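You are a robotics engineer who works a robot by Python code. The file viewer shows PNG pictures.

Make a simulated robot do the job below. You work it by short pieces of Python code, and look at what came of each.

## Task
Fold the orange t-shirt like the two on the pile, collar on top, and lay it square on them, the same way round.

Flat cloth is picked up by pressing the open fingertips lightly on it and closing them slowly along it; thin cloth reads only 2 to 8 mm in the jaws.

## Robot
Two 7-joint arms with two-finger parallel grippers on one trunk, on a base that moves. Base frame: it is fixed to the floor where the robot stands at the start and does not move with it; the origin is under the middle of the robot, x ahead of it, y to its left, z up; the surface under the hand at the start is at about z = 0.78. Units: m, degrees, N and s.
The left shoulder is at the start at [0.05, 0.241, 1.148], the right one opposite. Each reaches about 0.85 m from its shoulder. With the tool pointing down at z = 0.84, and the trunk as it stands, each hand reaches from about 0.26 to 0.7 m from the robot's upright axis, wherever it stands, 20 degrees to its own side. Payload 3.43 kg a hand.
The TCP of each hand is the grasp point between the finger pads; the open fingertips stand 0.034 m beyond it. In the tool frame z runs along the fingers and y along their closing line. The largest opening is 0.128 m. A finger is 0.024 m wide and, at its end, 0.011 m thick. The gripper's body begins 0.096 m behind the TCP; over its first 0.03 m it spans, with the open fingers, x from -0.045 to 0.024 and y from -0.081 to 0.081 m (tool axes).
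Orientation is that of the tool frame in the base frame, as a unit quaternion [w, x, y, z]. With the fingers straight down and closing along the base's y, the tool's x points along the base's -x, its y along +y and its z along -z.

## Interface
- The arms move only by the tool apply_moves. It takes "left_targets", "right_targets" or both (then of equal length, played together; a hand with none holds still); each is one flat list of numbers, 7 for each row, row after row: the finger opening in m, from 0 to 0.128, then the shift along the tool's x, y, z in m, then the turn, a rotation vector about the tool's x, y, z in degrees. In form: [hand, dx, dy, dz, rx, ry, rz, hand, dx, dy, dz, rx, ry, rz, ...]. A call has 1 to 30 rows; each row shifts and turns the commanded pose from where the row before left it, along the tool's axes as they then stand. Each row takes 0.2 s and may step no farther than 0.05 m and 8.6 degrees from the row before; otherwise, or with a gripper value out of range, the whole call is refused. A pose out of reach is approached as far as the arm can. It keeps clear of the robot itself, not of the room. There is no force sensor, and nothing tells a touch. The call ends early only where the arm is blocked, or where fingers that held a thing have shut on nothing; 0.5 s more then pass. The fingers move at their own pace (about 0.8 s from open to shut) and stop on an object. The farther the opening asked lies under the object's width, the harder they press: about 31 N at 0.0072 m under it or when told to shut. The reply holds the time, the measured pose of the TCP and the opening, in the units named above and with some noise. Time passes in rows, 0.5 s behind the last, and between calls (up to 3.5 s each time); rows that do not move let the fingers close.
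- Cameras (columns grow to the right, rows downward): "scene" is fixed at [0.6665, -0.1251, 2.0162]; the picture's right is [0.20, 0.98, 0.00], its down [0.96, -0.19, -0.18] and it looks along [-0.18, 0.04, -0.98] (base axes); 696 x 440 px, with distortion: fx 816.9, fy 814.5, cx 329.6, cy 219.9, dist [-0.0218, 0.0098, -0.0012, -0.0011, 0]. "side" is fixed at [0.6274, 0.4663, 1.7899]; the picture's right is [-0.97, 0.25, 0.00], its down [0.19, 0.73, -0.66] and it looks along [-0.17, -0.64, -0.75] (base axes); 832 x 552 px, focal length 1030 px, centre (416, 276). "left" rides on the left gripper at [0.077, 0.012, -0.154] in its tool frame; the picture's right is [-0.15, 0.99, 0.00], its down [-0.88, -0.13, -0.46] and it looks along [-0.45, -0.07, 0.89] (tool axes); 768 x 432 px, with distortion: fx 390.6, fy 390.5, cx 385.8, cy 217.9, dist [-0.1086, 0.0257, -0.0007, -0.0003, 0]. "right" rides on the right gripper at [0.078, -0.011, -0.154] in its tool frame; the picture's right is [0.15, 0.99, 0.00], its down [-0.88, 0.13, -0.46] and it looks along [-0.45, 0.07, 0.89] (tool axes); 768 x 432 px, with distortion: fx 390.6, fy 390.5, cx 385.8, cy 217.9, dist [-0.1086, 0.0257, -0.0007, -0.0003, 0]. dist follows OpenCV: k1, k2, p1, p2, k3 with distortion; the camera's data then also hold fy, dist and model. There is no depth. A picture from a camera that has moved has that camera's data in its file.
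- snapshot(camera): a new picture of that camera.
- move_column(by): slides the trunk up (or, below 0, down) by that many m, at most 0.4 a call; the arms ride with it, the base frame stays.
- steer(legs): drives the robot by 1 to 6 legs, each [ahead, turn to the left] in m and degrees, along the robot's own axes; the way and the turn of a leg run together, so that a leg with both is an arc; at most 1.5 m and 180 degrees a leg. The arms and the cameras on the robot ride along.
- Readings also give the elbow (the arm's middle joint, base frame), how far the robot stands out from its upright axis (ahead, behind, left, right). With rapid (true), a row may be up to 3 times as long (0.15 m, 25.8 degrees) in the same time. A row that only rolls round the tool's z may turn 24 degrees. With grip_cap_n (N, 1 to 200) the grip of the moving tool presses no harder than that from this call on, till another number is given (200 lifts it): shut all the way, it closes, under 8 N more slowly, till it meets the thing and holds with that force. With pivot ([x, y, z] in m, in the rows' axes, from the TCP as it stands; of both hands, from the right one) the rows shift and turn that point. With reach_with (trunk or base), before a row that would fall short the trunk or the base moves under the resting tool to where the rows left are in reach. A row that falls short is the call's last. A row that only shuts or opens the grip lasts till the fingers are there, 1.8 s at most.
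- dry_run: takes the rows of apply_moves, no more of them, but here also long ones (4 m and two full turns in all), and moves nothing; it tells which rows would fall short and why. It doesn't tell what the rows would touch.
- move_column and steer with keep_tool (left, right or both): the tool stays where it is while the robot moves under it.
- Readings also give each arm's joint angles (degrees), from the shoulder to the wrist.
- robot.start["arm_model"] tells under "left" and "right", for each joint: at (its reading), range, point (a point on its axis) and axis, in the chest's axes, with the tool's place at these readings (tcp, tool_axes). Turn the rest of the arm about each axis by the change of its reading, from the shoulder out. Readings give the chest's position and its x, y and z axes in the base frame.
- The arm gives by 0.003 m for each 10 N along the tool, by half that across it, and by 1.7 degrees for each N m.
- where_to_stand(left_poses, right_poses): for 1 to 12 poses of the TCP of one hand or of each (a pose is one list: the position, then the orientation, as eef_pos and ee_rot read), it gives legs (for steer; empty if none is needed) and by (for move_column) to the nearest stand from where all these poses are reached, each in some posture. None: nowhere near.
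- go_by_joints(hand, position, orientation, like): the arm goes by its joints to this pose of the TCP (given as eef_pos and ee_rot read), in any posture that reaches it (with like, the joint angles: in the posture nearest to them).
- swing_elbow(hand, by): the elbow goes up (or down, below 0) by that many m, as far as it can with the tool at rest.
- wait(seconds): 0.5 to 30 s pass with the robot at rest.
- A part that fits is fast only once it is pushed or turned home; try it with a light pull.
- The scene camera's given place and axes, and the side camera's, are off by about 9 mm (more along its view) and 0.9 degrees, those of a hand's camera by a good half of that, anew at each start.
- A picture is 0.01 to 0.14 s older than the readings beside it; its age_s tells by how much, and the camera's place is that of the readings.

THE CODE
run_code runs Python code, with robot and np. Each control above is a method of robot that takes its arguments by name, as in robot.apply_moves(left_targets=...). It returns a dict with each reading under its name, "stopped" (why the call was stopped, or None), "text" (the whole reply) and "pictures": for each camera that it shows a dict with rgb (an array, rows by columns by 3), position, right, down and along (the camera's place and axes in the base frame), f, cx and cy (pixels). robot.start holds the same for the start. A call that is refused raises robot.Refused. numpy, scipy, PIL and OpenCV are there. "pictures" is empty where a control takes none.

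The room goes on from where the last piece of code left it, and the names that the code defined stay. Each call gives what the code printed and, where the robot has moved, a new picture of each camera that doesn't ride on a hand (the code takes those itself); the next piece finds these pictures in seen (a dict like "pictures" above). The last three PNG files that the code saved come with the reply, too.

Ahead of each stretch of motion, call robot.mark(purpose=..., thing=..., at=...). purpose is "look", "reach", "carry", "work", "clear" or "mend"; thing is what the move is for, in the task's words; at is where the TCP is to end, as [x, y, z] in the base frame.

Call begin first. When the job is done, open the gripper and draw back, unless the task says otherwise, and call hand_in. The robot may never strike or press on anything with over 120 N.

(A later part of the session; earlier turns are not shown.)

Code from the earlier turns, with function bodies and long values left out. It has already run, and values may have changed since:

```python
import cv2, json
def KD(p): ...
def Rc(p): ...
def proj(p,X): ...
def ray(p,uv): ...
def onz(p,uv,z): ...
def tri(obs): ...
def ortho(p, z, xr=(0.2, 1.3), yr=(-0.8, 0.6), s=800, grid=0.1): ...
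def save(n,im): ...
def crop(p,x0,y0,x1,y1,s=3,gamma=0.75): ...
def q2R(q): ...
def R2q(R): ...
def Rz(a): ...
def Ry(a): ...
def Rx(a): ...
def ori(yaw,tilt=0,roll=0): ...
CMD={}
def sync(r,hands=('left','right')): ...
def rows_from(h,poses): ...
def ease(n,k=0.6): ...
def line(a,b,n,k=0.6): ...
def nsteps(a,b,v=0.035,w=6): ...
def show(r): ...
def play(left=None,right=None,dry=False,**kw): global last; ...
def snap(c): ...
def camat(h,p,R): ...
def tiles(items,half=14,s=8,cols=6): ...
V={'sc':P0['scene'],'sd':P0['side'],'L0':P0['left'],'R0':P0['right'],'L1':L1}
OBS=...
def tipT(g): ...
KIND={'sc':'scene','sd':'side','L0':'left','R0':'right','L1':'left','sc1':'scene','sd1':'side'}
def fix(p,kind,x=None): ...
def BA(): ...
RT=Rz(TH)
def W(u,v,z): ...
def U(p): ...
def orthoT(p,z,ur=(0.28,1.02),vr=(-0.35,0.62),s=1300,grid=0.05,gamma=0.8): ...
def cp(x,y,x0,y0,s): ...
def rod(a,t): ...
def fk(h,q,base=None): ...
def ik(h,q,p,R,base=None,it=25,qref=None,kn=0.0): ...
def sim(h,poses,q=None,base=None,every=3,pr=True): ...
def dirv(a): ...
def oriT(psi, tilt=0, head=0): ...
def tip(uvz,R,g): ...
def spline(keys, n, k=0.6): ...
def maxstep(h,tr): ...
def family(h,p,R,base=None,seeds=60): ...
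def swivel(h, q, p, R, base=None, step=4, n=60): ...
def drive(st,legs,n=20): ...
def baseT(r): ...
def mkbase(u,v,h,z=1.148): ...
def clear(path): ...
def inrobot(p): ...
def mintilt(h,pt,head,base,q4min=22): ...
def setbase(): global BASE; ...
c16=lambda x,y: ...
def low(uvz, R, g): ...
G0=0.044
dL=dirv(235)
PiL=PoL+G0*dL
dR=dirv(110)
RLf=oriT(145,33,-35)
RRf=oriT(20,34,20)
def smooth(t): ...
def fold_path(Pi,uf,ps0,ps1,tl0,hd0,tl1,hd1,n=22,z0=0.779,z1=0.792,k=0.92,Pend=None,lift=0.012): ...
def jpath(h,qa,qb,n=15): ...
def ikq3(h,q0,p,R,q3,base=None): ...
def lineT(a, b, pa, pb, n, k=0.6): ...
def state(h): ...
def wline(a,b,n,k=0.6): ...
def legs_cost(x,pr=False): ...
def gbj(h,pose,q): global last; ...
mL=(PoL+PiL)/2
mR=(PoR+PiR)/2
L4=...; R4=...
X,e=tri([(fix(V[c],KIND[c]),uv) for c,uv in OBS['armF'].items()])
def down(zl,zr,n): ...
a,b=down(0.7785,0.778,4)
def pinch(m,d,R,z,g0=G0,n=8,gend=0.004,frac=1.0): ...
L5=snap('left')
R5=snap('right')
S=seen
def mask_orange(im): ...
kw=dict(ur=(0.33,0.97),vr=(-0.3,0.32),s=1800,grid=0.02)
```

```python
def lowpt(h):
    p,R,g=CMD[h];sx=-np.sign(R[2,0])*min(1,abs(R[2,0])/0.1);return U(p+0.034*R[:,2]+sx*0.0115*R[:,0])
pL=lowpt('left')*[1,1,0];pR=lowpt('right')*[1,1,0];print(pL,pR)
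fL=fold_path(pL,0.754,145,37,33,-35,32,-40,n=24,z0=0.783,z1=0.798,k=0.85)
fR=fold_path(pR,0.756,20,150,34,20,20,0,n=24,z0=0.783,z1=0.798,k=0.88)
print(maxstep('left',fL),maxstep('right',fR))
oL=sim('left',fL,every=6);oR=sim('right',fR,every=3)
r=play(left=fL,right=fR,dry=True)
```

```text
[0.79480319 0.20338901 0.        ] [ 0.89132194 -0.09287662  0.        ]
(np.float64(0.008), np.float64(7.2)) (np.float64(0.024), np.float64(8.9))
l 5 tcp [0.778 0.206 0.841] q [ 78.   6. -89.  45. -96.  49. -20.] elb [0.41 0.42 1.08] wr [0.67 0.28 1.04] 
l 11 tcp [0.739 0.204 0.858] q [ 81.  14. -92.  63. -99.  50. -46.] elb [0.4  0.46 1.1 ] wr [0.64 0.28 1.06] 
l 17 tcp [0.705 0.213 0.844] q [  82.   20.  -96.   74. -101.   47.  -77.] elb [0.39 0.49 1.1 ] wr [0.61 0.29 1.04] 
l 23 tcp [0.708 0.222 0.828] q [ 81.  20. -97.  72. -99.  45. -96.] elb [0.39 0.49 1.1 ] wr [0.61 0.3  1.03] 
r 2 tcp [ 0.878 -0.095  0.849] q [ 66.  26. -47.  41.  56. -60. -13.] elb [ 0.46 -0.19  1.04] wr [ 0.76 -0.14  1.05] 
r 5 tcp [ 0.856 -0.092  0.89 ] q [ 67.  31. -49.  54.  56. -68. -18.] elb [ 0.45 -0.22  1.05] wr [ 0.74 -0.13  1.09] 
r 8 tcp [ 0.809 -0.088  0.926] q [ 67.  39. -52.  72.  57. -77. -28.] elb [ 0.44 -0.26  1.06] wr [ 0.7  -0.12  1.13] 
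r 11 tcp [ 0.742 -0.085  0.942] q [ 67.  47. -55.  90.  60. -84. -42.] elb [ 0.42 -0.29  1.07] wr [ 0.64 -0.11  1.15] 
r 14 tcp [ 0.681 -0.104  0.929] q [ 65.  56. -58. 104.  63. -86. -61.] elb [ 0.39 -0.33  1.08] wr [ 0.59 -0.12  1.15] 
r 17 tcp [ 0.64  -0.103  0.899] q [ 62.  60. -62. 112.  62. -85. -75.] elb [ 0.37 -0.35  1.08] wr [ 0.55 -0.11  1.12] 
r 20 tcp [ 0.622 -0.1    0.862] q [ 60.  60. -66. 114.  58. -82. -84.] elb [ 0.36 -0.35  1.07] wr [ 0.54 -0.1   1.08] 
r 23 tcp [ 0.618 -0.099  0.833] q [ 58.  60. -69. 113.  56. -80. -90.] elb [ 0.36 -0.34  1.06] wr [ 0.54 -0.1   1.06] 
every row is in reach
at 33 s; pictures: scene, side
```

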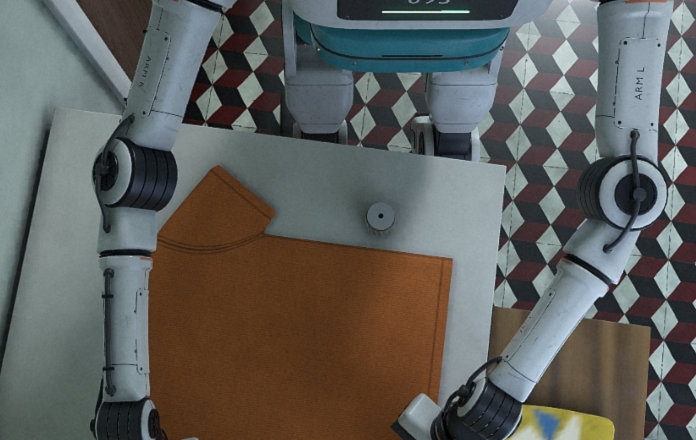

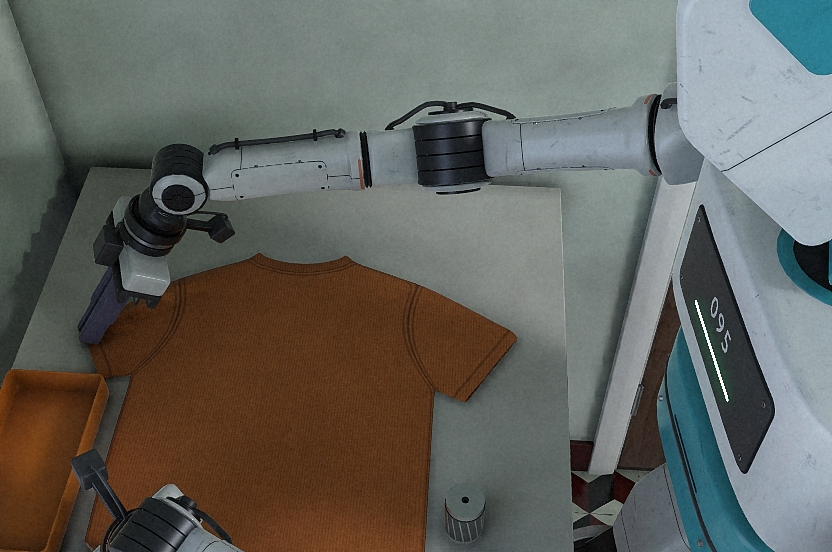

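```python
def held(h,xoff):
    p,R,g=CMD[h];return U(p+0.034*R[:,2]+xoff*R[:,0])
def at_held(uvz,R,g,xoff): return (RT@np.array(uvz,float)-0.034*R[:,2]-xoff*R[:,0],R,g)
def fold_path(P0_,P1_,hgt,pa,pb,xoff,n=24,g=0.0,tmid=None):
    out=[];t0=pa[1]*dirv(pa[2]);t1=pb[1]*dirv(pb[2]);P0_=np.array(P0_);P1_=np.array(P1_)
    for s in ease(n,0.5):
        th=np.pi*s;f=(1-np.cos(th))/2
        p=P0_+(P1_-P0_)*f; p[2]=P0_[2]+(P1_[2]-P0_[2])*s+hgt*np.sin(th)
        a=0.7*s+0.3*smooth(s);tv=t0+(t1-t0)*a
        if tmid is not None: tv=tv+np.array(tmid)*np.sin(np.pi*a)
        R=oriT(pa[0]+(pb[0]-pa[0])*a,np.linalg.norm(tv),np.degrees(np.arctan2(tv[1],tv[0])))
        out.append(at_held(p,R,g,xoff))
    return out
xL,xR=-0.002,0.007
hL=held('left',xL)+[0,0,0.0025];hR=held('right',xR)+[0,0,0.0025];print(hL,hR)
eL=np.array([2*0.754-hL[0],hL[1],0.800]);eR=np.array([2*0.756-hR[0],hR[1],0.800])
fL=fold_path(hL,eL,0.85*(hL[0]-0.754)-0.005,(145,33,-35),(37,32,-40),xL,26)
fR=fold_path(hR,eR,0.88*(hR[0]-0.756)-0.005,(20,34,20),(148,22,-55),xR,26)
print(maxstep('left',fL),maxstep('right',fR))
oL=sim('left',fL,every=13);oR=sim('right',fR,every=3)
r=play(left=fL,right=fR,dry=True)
if 'every row' in r['text'] and min(U(x[2][3])[1] for x in oR)>-0.32:
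    robot.mark(purpose="work",thing="fold the far side of the orange t-shirt in",at=fR[-1][0].tolist())
    r=play(left=fL[:13],right=fR[:13])
    L6=snap('left');R6=snap('right')
    save('l.png',crop(L6,0,0,768,432,1.6,0.85));save('r.png',crop(R6,0,0,768,432,1.6,0.8))
```

```text
[0.80132968 0.19881912 0.78767407] [ 0.89482763 -0.09160065  0.78451637]
(np.float64(0.007), np.float64(6.1)) (np.float64(0.022), np.float64(7.9))
l 12 tcp [0.739 0.208 0.858] q [ 81.  14. -92.  63. -99.  50. -46.] elb [0.4  0.47 1.1 ] wr [0.64 0.29 1.06] 
l 25 tcp [0.691 0.209 0.829] q [  81.   21.  -99.   77. -102.   45.  -90.] elb [0.39 0.5  1.1 ] wr [0.6  0.29 1.03] 
r 2 tcp [ 0.879 -0.094  0.845] q [ 67.  25. -48.  39.  55. -60. -14.] elb [ 0.46 -0.19  1.05] wr [ 0.76 -0.13  1.04] 
r 5 tcp [ 0.862 -0.091  0.882] q [ 69.  29. -51.  50.  54. -68. -19.] elb [ 0.46 -0.21  1.06] wr [ 0.75 -0.12  1.09] 
r 8 tcp [ 0.823 -0.088  0.918] q [ 70.  34. -55.  64.  54. -79. -26.] elb [ 0.45 -0.23  1.07] wr [ 0.72 -0.1   1.13] 
r 11 tcp [ 0.765 -0.084  0.939] q [ 72.  39. -59.  80.  56. -89. -37.] elb [ 0.44 -0.26  1.08] wr [ 0.67 -0.08  1.16] 
r 14 tcp [ 0.701 -0.081  0.936] q [ 72.  44. -63.  94.  58. -97. -48.] elb [ 0.43 -0.28  1.08] wr [ 0.62 -0.05  1.16] 
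r 17 tcp [ 0.649 -0.079  0.912] q [  71.   46.  -68.  104.   58. -102.  -59.] elb [ 0.43 -0.29  1.08] wr [ 0.58 -0.03  1.13] 
r 20 tcp [ 0.617 -0.078  0.877] q [  70.   46.  -74.  108.   57. -103.  -69.] elb [ 0.42 -0.29  1.07] wr [ 0.56 -0.02  1.1 ] 
r 23 tcp [ 0.606 -0.078  0.845] q [  68.   45.  -78.  107.   55. -102.  -77.] elb [ 0.43 -0.28  1.07] wr [ 0.55 -0.01  1.06] 
r 25 tcp [ 0.604 -0.078  0.829] q [  68.   44.  -80.  106.   54. -101.  -81.] elb [ 0.43 -0.28  1.06] wr [ 0.55 -0.01  1.05] 
every row is in reach
t 36.4 stopped None base [0.132, 0.0856, -10.6] chest [0.1308, 0.0845, 1.1477]
  left [ 0.7676 -0.0384  0.8582] err mm [ 0.5  0.3 -0.2] deg [ 0.1  0.3 -0.1] gap 0.0033 q [80.9, 14.3, -91.6, 62.9, -98.4, 50.4, -47.0] elb [0.531, 0.313, 1.099]
  right [ 0.6776 -0.316   0.9404] err mm [-1.  -0.3 -0.3] deg [-0.3 -0.  -0. ] gap 0.0052 q [72.4, 41.5, -61.1, 85.6, 56.7, -92.0, -40.1] elb [0.331, -0.394, 1.083]
at 36 s; pictures: scene, side, l.png, r.png
```

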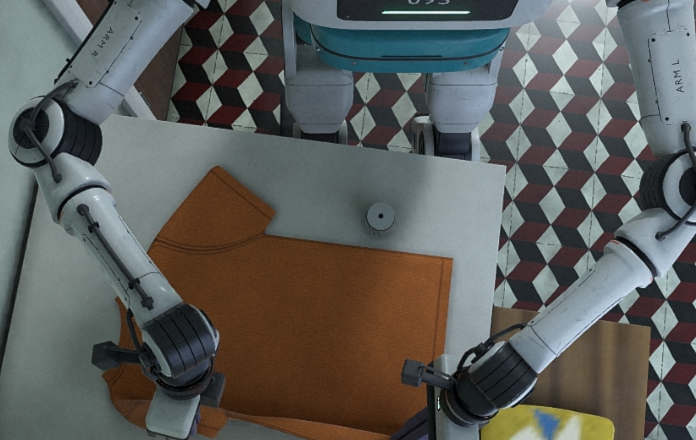

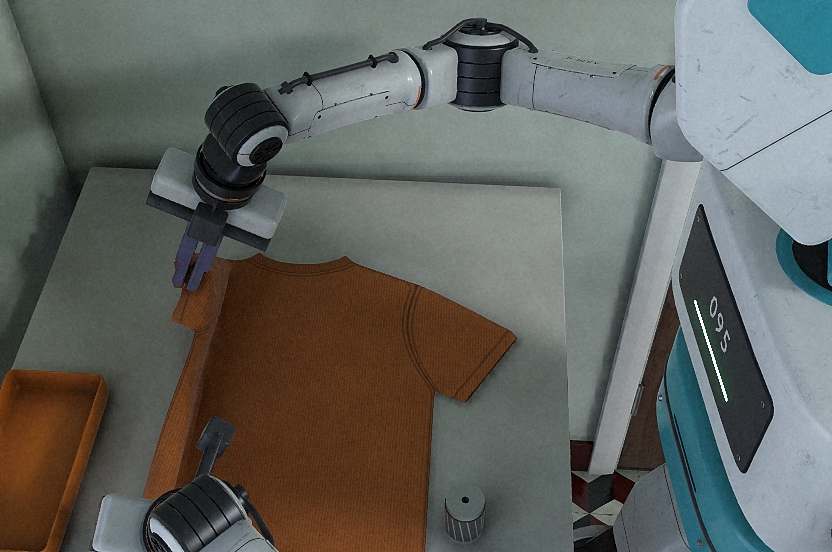

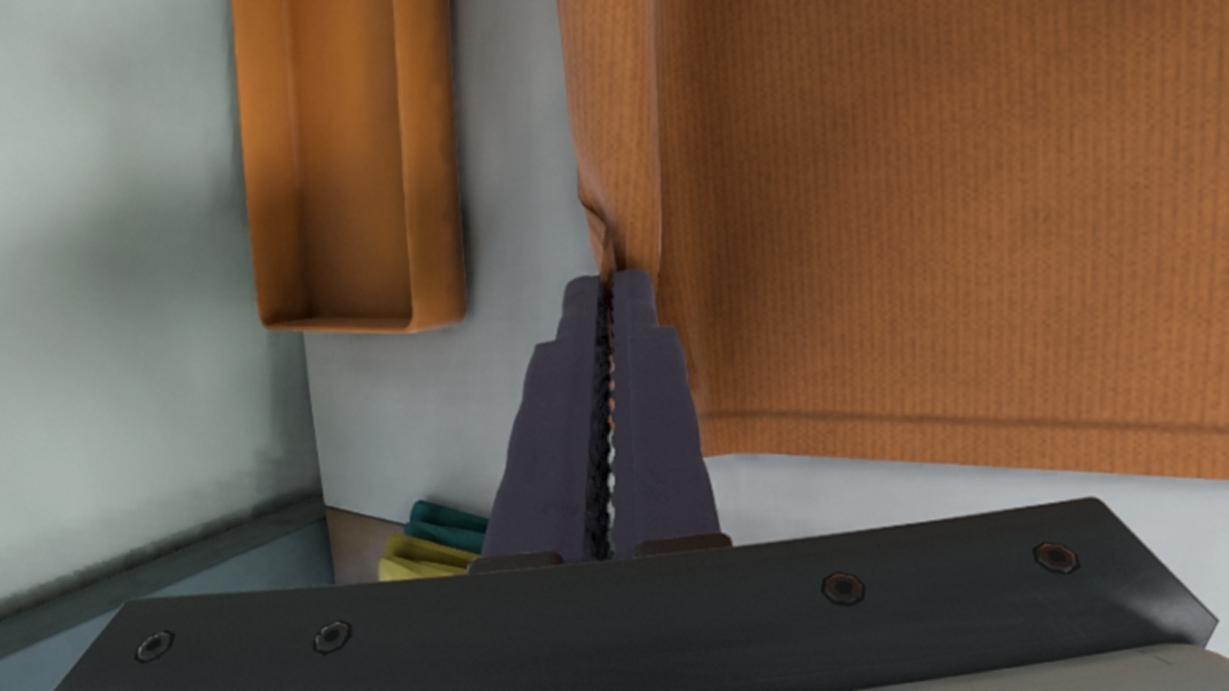

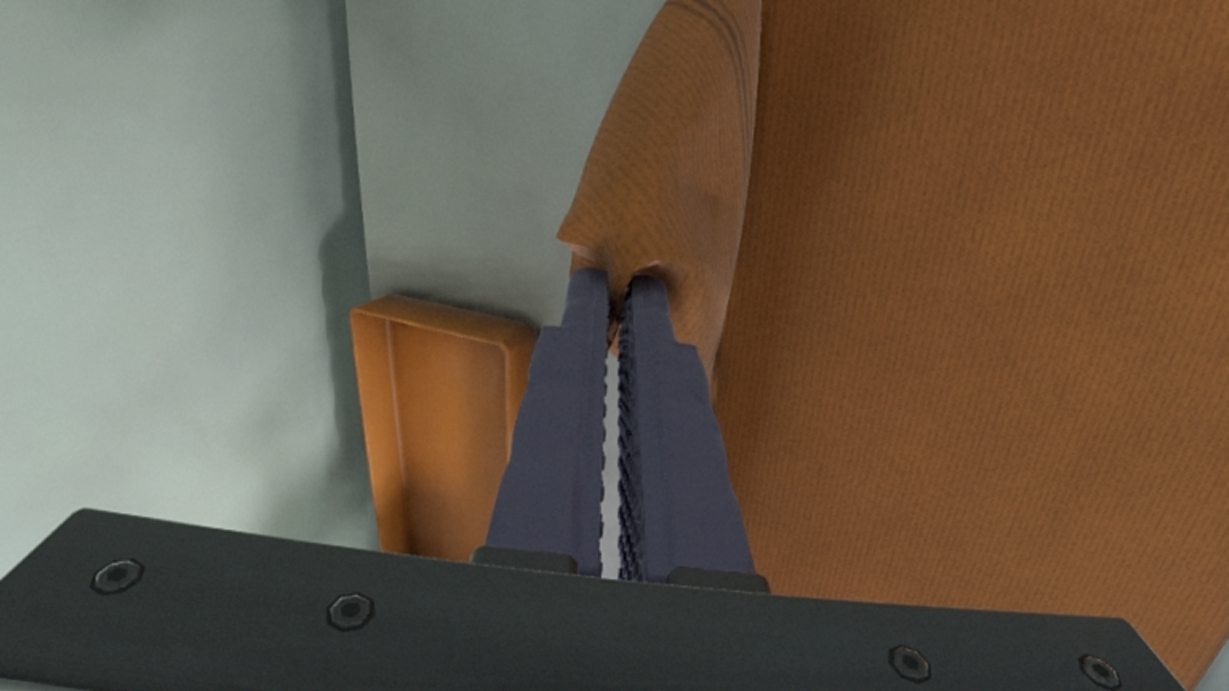

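```python
r=play(left=fL[13:],right=fR[13:])
L7=snap('left');R7=snap('right');sd=snap('side')
save('l.png',crop(L7,0,0,768,432,1.6,0.85));save('r.png',crop(R7,0,0,768,432,1.6,0.8))
save('o1.png',orthoT(fix(sd,'side'),0.786,**kw))
```

```text
t 39.4 stopped None base [0.132, 0.0856, -10.6] chest [0.1305, 0.0846, 1.1476]
  left [ 0.7218 -0.0226  0.8282] err mm [-0.1 -0.3 -0.4] deg [-0.2 -0.  -0.1] gap 0.0033 q [81.7, 20.5, -99.6, 76.7, -101.8, 44.5, -90.1] elb [0.529, 0.347, 1.102]
  right [ 0.5478 -0.266   0.8297] err mm [-0.   0.5  0.6] deg [ 0.2  0.2 -0. ] gap 0.0052 q [68.6, 43.8, -81.1, 105.4, 55.5, -100.3, -80.6] elb [0.317, -0.399, 1.064]
at 39 s; pictures: scene, side, l.png, r.png, o1.png
```

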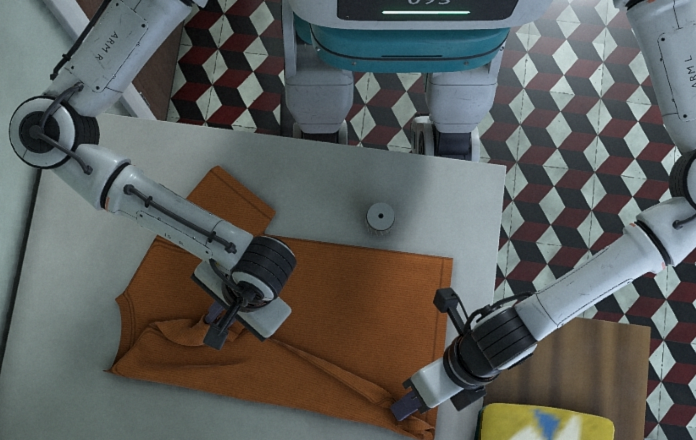

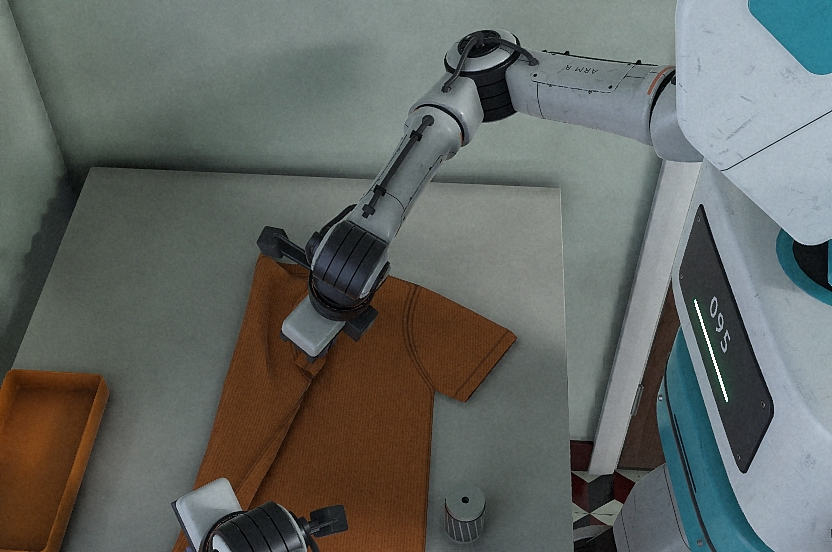

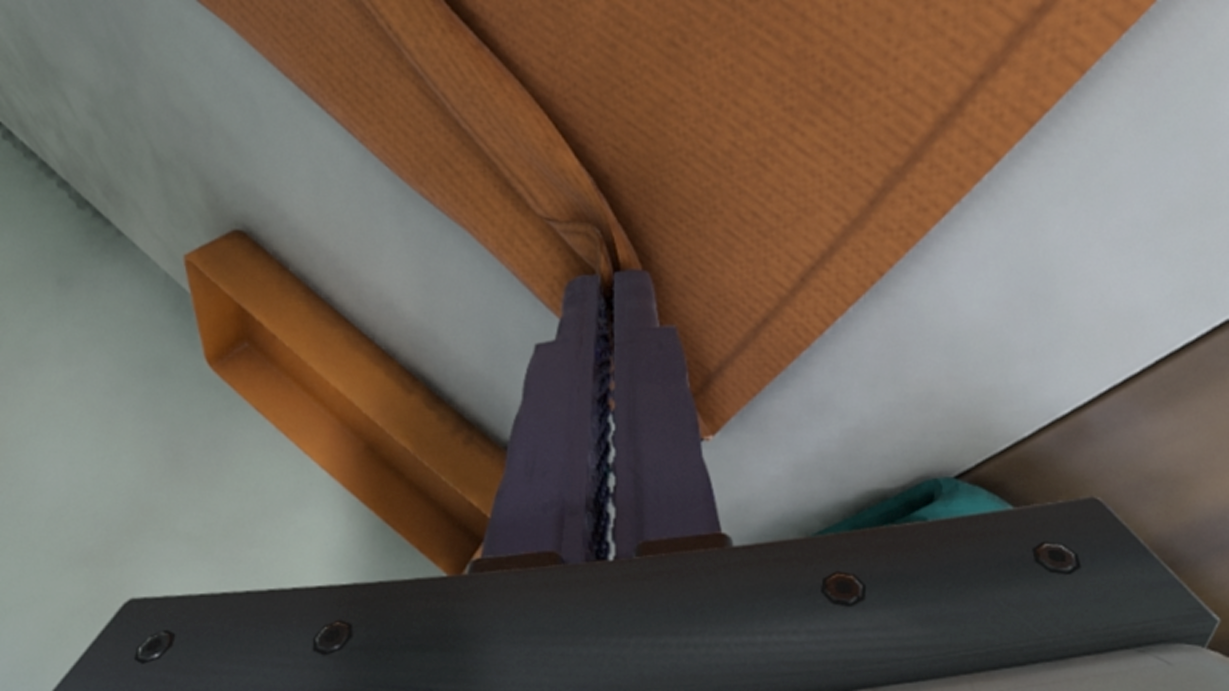

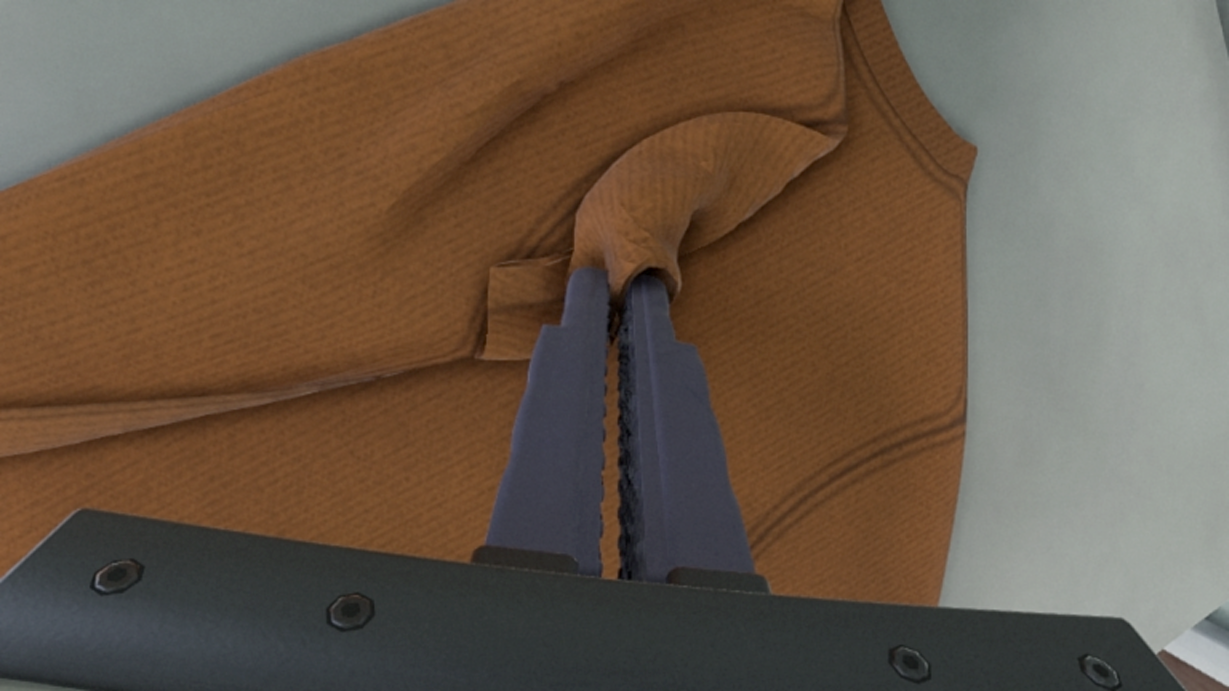

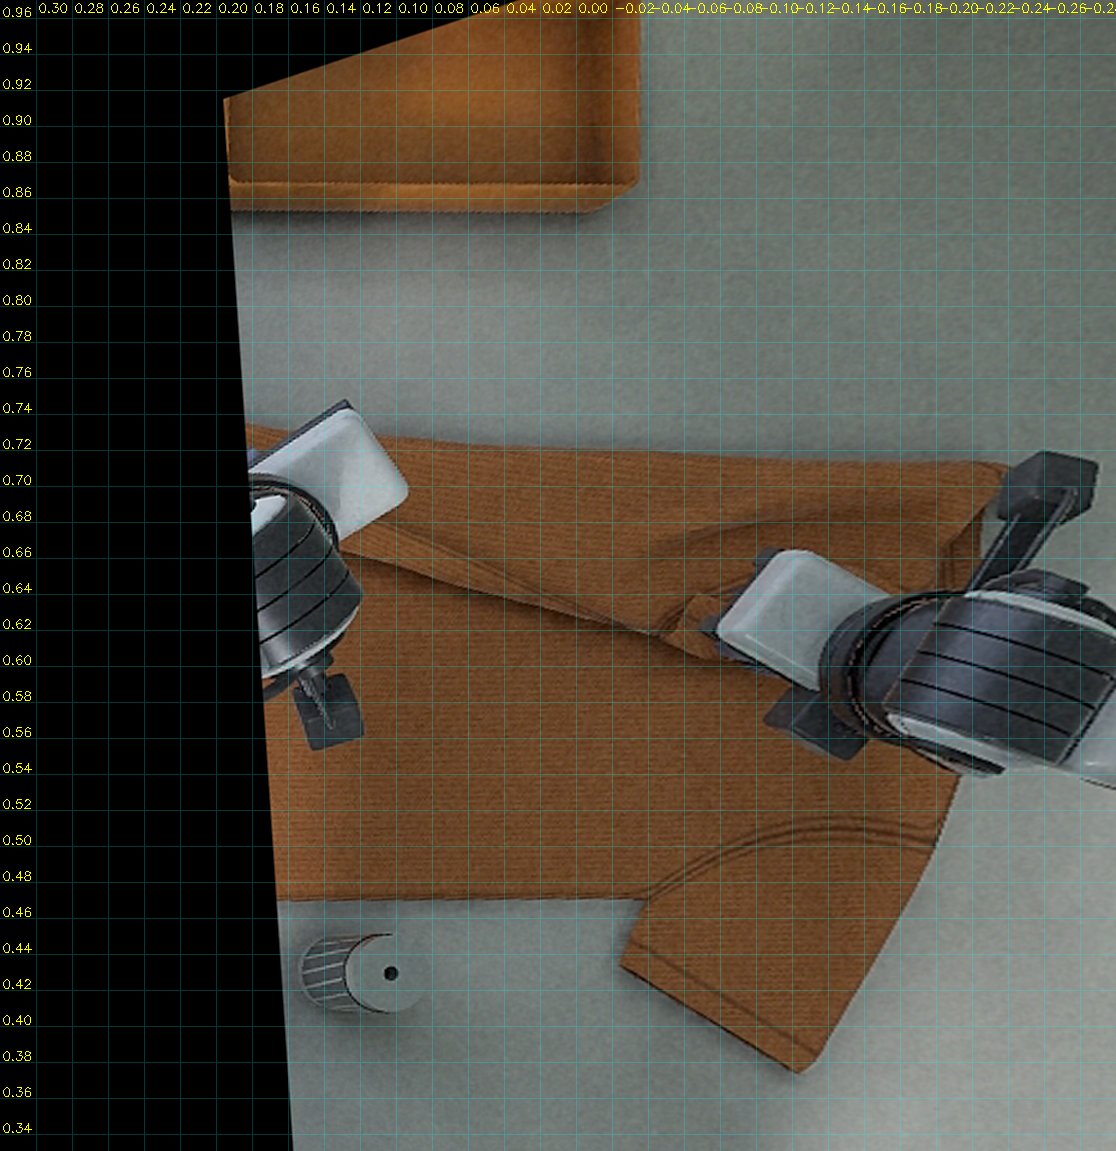

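```python
from scipy.interpolate import PchipInterpolator
def keypath(keys,ts,xoff,n,k=0.3):
    # keys: [u,v,z,psi,tilt,head,g] at times ts (0..1)
    K=np.array([[a[0],a[1],a[2],a[3],a[4]*np.cos(np.radians(a[5])),a[4]*np.sin(np.radians(a[5])),a[6]] for a in keys],float)
    f=PchipInterpolator(ts,K);out=[]
    for s in np.clip(ease(n,k),0,1):
        x=f(s);R=oriT(x[3],np.hypot(x[4],x[5]),np.degrees(np.arctan2(x[5],x[4])))
        out.append(at_held(x[:3],R,max(0.0,float(x[6])),xoff))
    return out
hL=held('left',xL);hR=held('right',xR)
ts=[0,0.28,0.46,0.60,0.80,1]
kR=[[*hR,148,22,-55,0],[0.715,-0.100,0.905,132,22,-35,0],[0.815,-0.103,0.868,115,24,-15,0],[0.757,-0.103,0.880,124,22,-30,0],[0.710,-0.103,0.843,136,22,-45,0],[0.662,-0.103,0.800,145,22,-55,0]]
kL=[[*hL,37,32,-40,0],[0.742,0.199,0.828,45,30,-38,0],[0.785,0.199,0.812,55,30,-36,0],[0.760,0.199,0.814,50,34,-36,0],[0.745,0.200,0.807,44,40,-36,0],[0.728,0.201,0.797,40,45,-36,0]]
gL_=keypath(kL,ts,xL,28);gR_=keypath(kR,ts,xR,28)
print(maxstep('left',gL_),maxstep('right',gR_))
oL=sim('left',gL_,every=7);oR=sim('right',gR_,every=4)
r=play(left=gL_,right=gR_,dry=True)
if 'every row' in r['text'] and min(U(x[2][3])[1] for x in oR)>-0.32:
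    robot.mark(purpose="mend",thing="far fold of the orange t-shirt",at=gR_[-1][0].tolist())
    r=play(left=gL_[:13],right=gR_[:13])
    L6=snap('left');R6=snap('right');sd=snap('side')
    save('l.png',crop(L6,0,0,768,432,1.6,0.85));save('r.png',crop(R6,0,0,768,432,1.6,0.8));save('o1.png',orthoT(fix(sd,'side'),0.783,**kw))
```

```text
(np.float64(0.014), np.float64(3.0)) (np.float64(0.032), np.float64(6.1))
l 6 tcp [0.717 0.208 0.856] q [ 84.  16. -97.  69. -96.  50. -90.] elb [0.4  0.48 1.11] wr [0.62 0.28 1.06] 
l 13 tcp [0.766 0.208 0.842] q [ 81.   7. -95.  49. -92.  49. -92.] elb [0.41 0.43 1.1 ] wr [0.67 0.28 1.04] 
l 20 tcp [0.728 0.211 0.834] q [  80.   20.  -99.   73. -106.   37.  -83.] elb [0.39 0.49 1.09] wr [0.61 0.3  1.02] 
l 27 tcp [0.707 0.214 0.821] q [  77.   25. -101.   81. -120.   30.  -76.] elb [0.38 0.52 1.08] wr [0.57 0.31 0.99] 
r 3 tcp [ 0.636 -0.082  0.897] q [  75.   44.  -76.  103.   60. -104.  -81.] elb [ 0.43 -0.28  1.09] wr [ 0.58 -0.02  1.12] 
r 7 tcp [ 0.69  -0.087  0.933] q [  78.   43.  -72.   94.   59. -101.  -81.] elb [ 0.44 -0.27  1.1 ] wr [ 0.62 -0.03  1.15] 
r 11 tcp [ 0.788 -0.093  0.903] q [ 75.  36. -69.  71.  55. -84. -77.] elb [ 0.46 -0.24  1.09] wr [ 0.7  -0.06  1.12] 
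r 15 tcp [ 0.749 -0.091  0.909] q [ 76.  38. -71.  80.  56. -91. -78.] elb [ 0.45 -0.25  1.09] wr [ 0.67 -0.05  1.13] 
r 19 tcp [ 0.709 -0.09   0.885] q [ 74.  40. -75.  87.  56. -96. -82.] elb [ 0.45 -0.26  1.09] wr [ 0.64 -0.03  1.1 ] 
r 23 tcp [ 0.676 -0.089  0.854] q [ 72.  41. -78.  92.  55. -97. -84.] elb [ 0.44 -0.26  1.08] wr [ 0.62 -0.02  1.07] 
r 27 tcp [ 0.649 -0.089  0.829] q [ 70.  42. -80.  95.  55. -97. -85.] elb [ 0.43 -0.27  1.07] wr [ 0.6  -0.02  1.05] 
every row is in reach
t 42.7 stopped None base [0.132, 0.0856, -10.6] chest [0.1307, 0.0845, 1.1487]
  left [ 0.796  -0.0488  0.8405] err mm [-0.   0.3 -1. ] deg [0.1 0.  0.3] gap 0.0033 q [80.7, 5.2, -93.7, 45.2, -91.3, 50.4, -93.1] elb [0.527, 0.264, 1.097]
  right [ 0.7271 -0.3433  0.8971] err mm [-0.5 -0.1 -0.1] deg [-0.1  0.2  0. ] gap 0.0052 q [74.7, 34.9, -68.8, 67.5, 54.7, -81.7, -77.4] elb [0.359, -0.368, 1.086]
at 43 s; pictures: scene, side, l.png, r.png, o1.png
```

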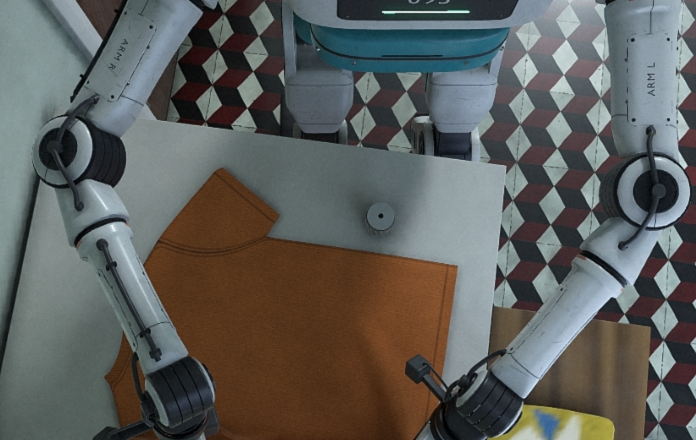

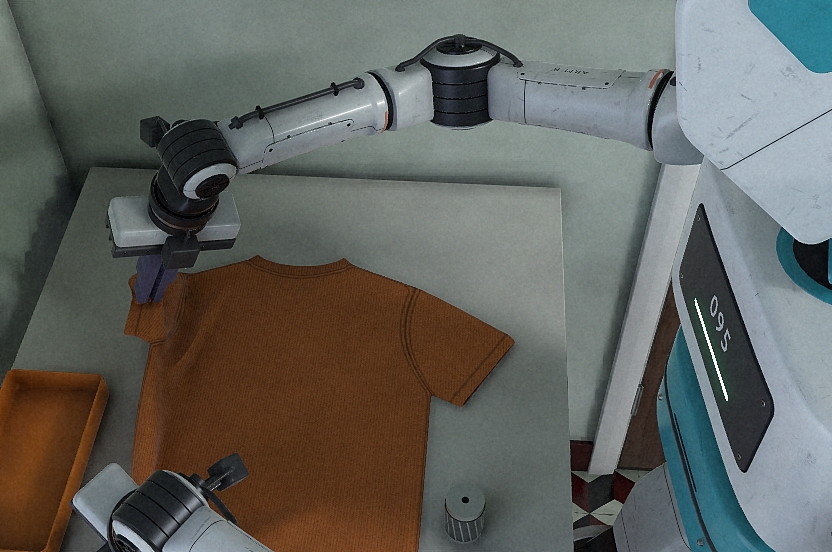

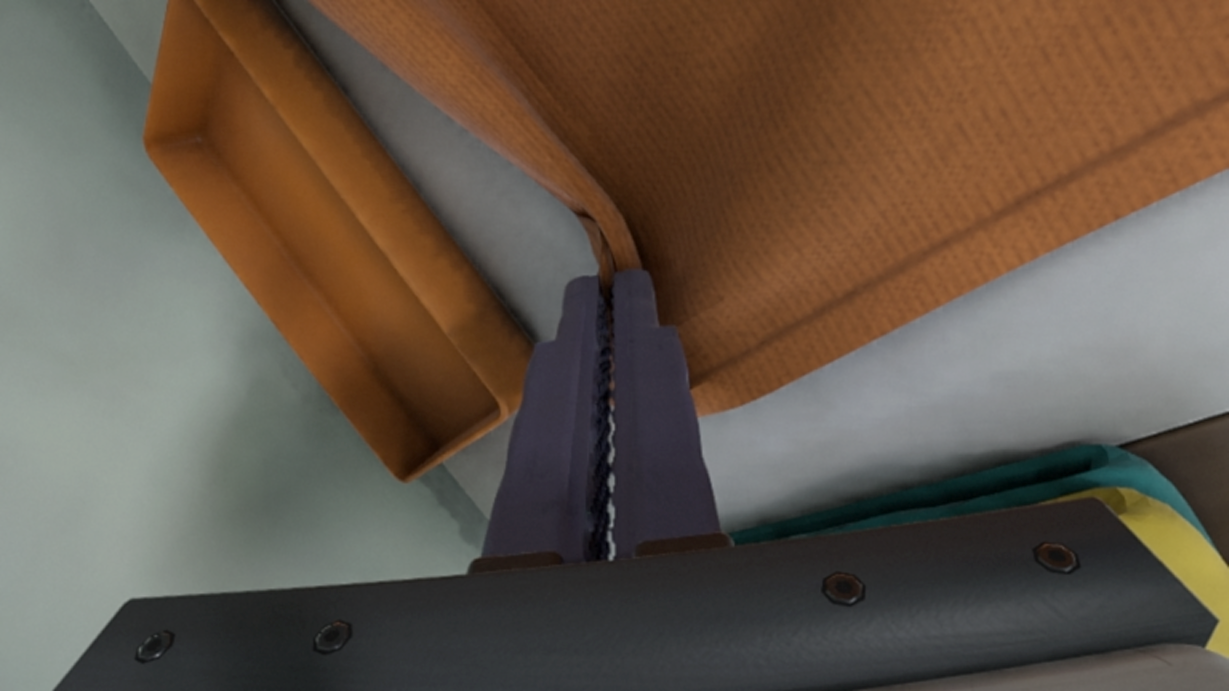

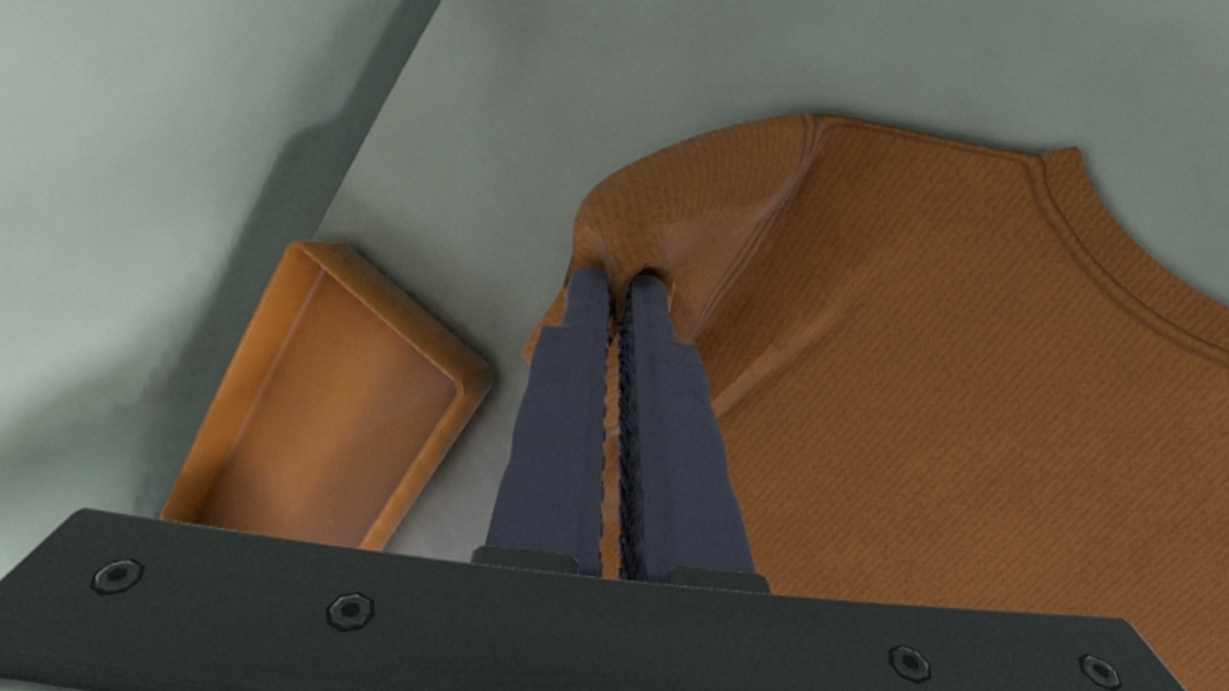

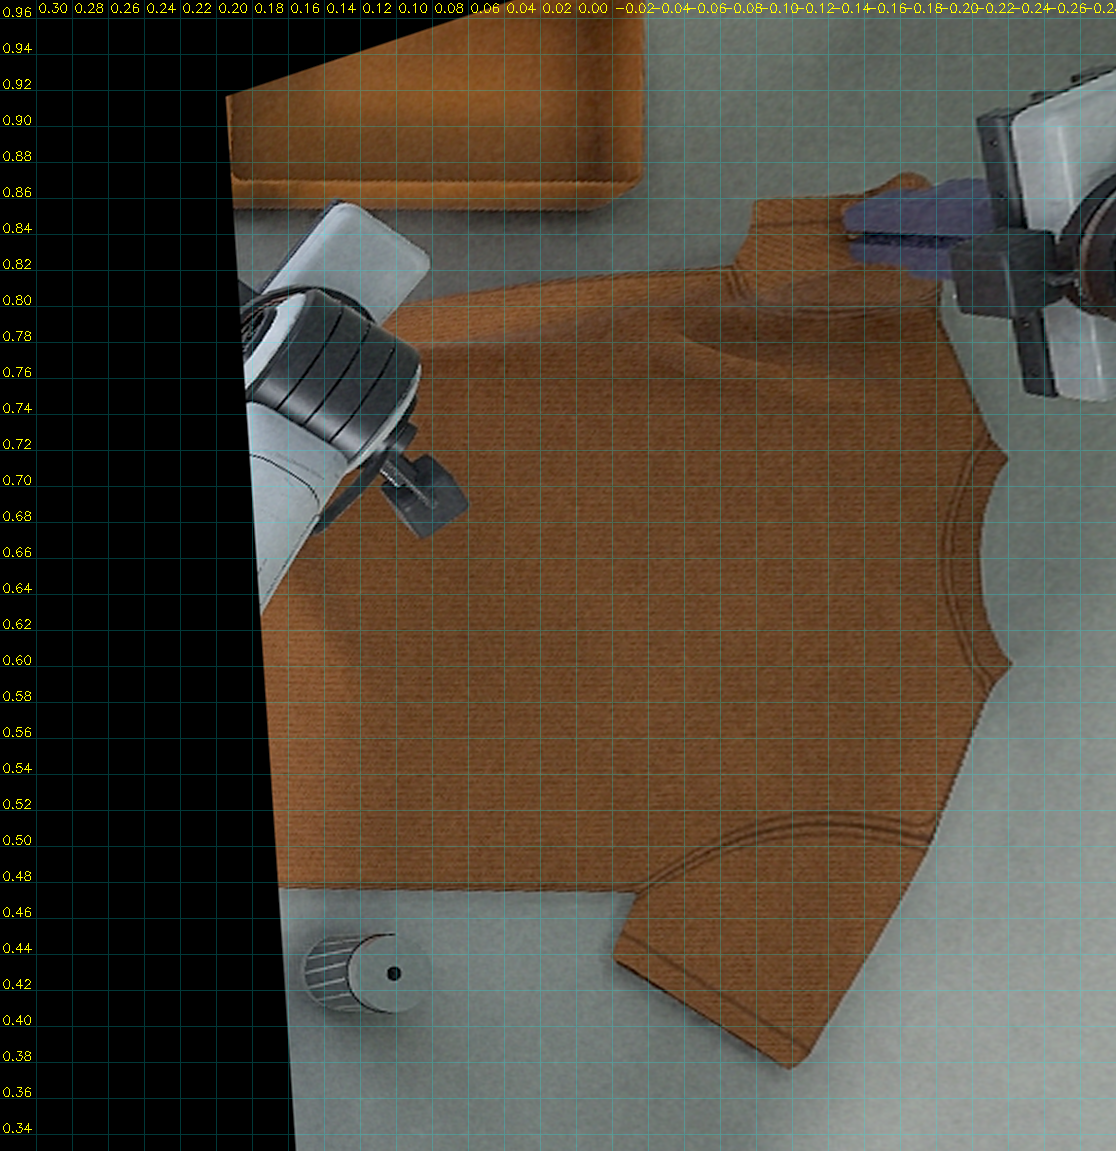

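```python
hL=held('left',xL);hR=held('right',xR)
ts=[0,0.3,0.65,1]
kR=[[*hR,115,24,-15,0],[0.757,-0.099,0.878,124,22,-30,0],[0.710,-0.098,0.841,136,22,-45,0],[0.664,-0.098,0.800,145,22,-55,0]]
kL=[[*hL,55,30,-36,0],[0.766,0.202,0.812,50,34,-36,0],[0.751,0.204,0.805,44,40,-36,0],[0.736,0.206,0.797,40,45,-36,0]]
gL_=keypath(kL,ts,xL,14);gR_=keypath(kR,ts,xR,14)
robot.mark(purpose="work",thing="fold the far side of the orange t-shirt in",at=gR_[-1][0].tolist())
r=play(left=gL_,right=gR_)
def look(z=0.786,hands=True):
    global Lc,Rcam,sdc,scc
    sdc=snap('side');scc=snap('scene')
    a=orthoT(fix(sdc,'side'),z,**kw2);b=orthoT(fix(scc,'scene'),z,**kw2)
    save('o1.png',np.vstack([a,b]))
    if hands:
        Lc=snap('left');Rcam=snap('right')
        save('l.png',crop(Lc,0,0,768,432,1.6,0.85));save('r.png',crop(Rcam,0,0,768,432,1.6,0.8))
kw2=dict(ur=(0.45,0.8),vr=(-0.28,0.3),s=1900,grid=0.02)
look()
```

```text
t 46.1 stopped None base [0.132, 0.0856, -10.6] chest [0.1307, 0.0846, 1.1475]
  left [ 0.7476 -0.0208  0.8202] err mm [ 0.  -0.  -0.5] deg [ 0.2 -0.1  0.1] gap 0.0033 q [76.8, 24.7, -99.6, 78.9, -117.6, 30.1, -79.0] elb [0.521, 0.37, 1.078]
  right [ 0.5904 -0.2872  0.8294] err mm [-0.   0.1  0.3] deg [ 0.  -0.1 -0.1] gap 0.0052 q [70.5, 40.9, -81.0, 94.6, 55.2, -96.8, -84.7] elb [0.331, -0.39, 1.068]
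at 46 s; pictures: scene, side, o1.png, l.png, r.png
```

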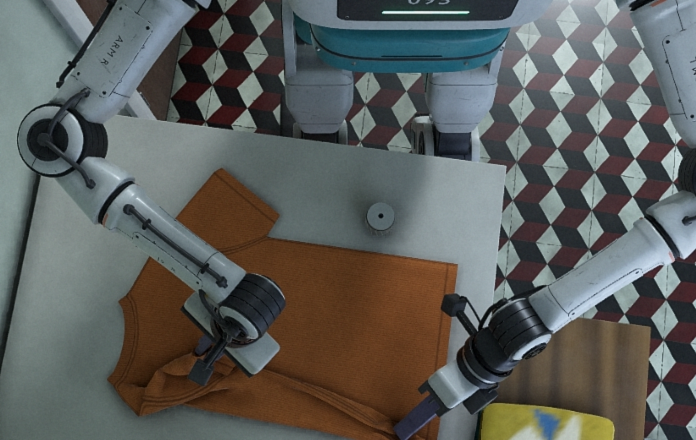

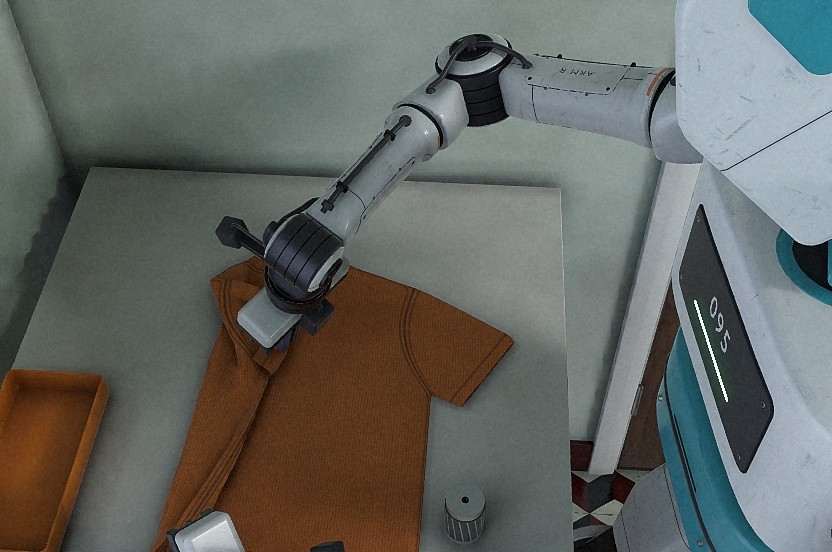

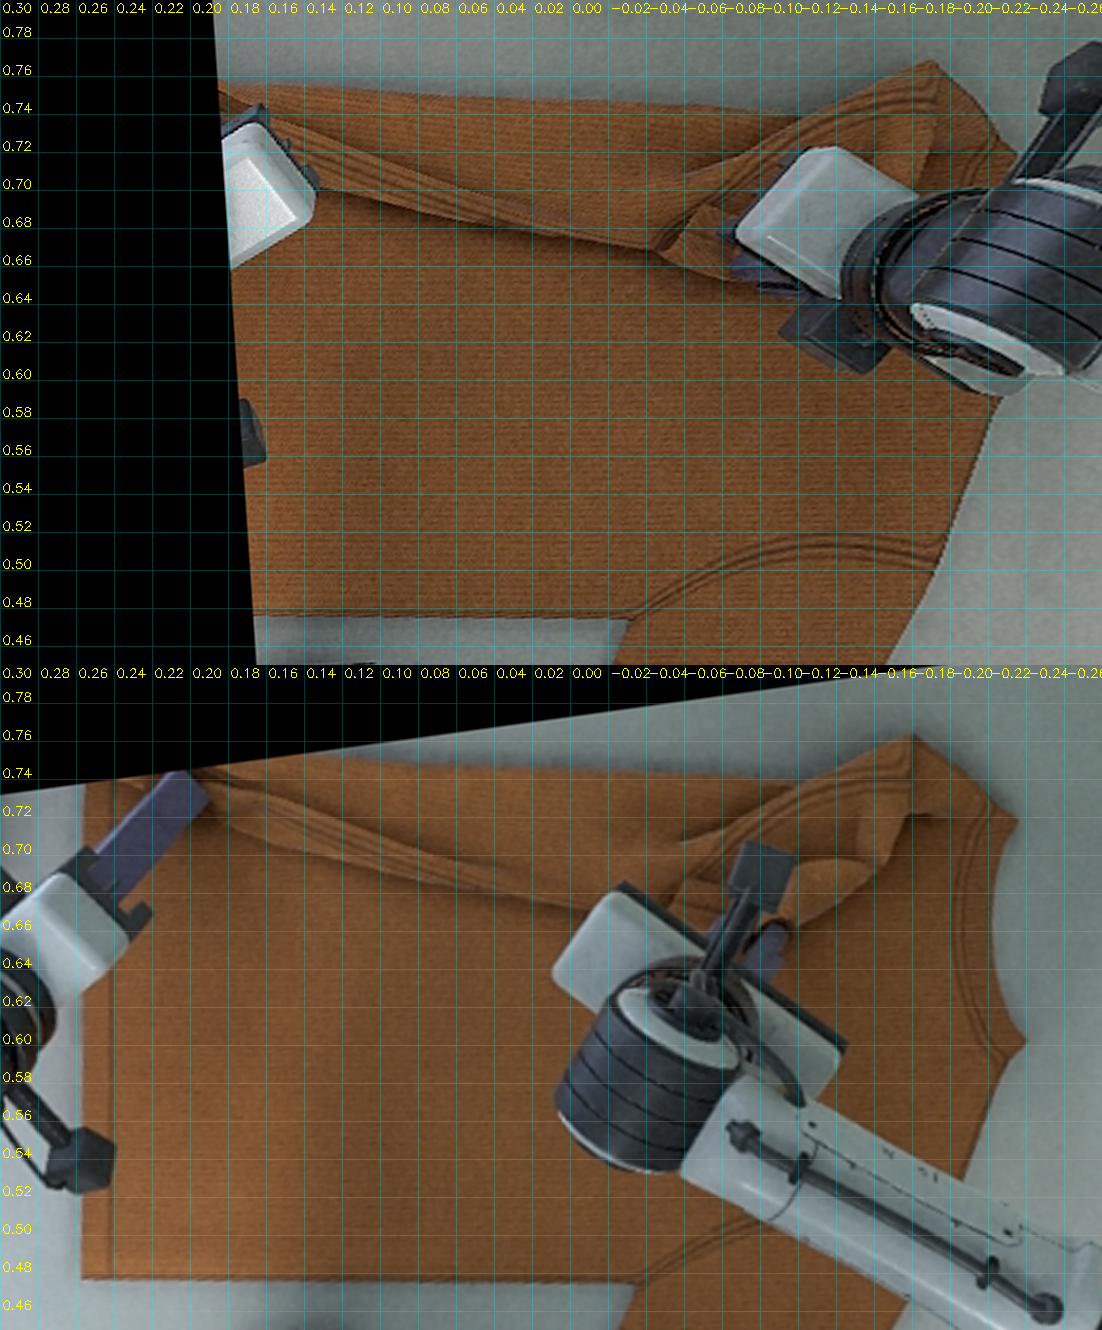

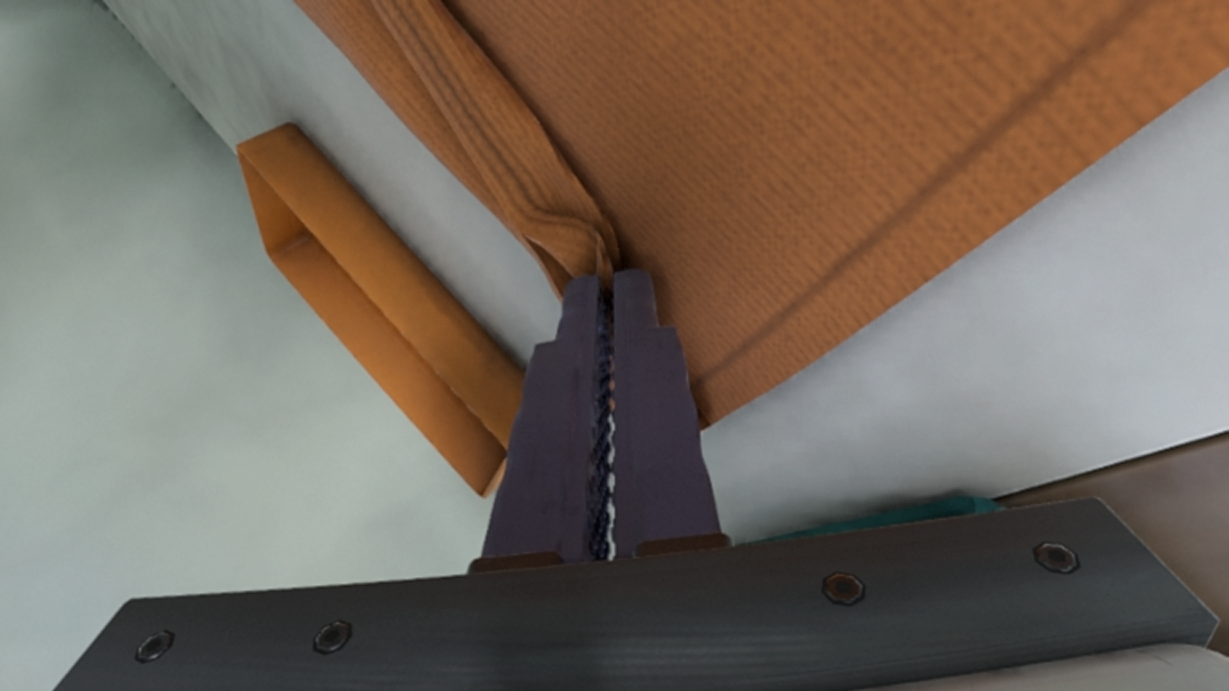

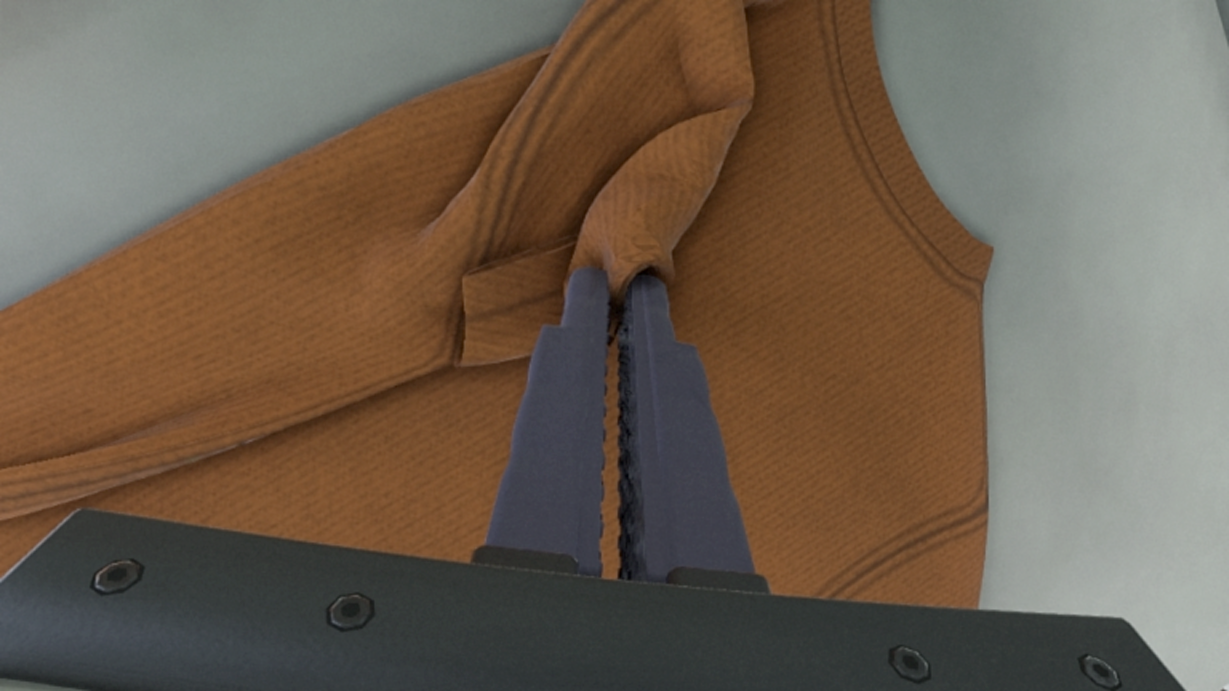

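```python
hR=held('right',xR)
gR_=keypath([[*hR,145,22,-55,0],[0.648,-0.104,0.804,146,22,-55,0],[0.632,-0.110,0.801,147,22,-55,0]],[0,0.5,1],xR,5)
robot.mark(purpose="work",thing="fold the far side of the orange t-shirt in",at=gR_[-1][0].tolist())
r=play(right=gR_);look()
```

```text
t 47.5 stopped None base [0.132, 0.0856, -10.6] chest [0.1306, 0.0846, 1.1475]
  left [ 0.7468 -0.0217  0.8201] err mm [-0.8 -0.9 -0.6] deg [0.1 0.1 0. ] gap 0.0033 q [76.8, 24.7, -99.6, 78.9, -117.3, 30.0, -79.3] elb [0.521, 0.37, 1.078]
  right [ 0.5563 -0.2874  0.8302] err mm [0.2 1.2 0.1] deg [ 0.5 -0.2  0.1] gap 0.0056 q [69.1, 46.0, -80.9, 103.5, 55.5, -97.8, -83.2] elb [0.309, -0.407, 1.068]
at 48 s; pictures: scene, side, o1.png, l.png, r.png
```

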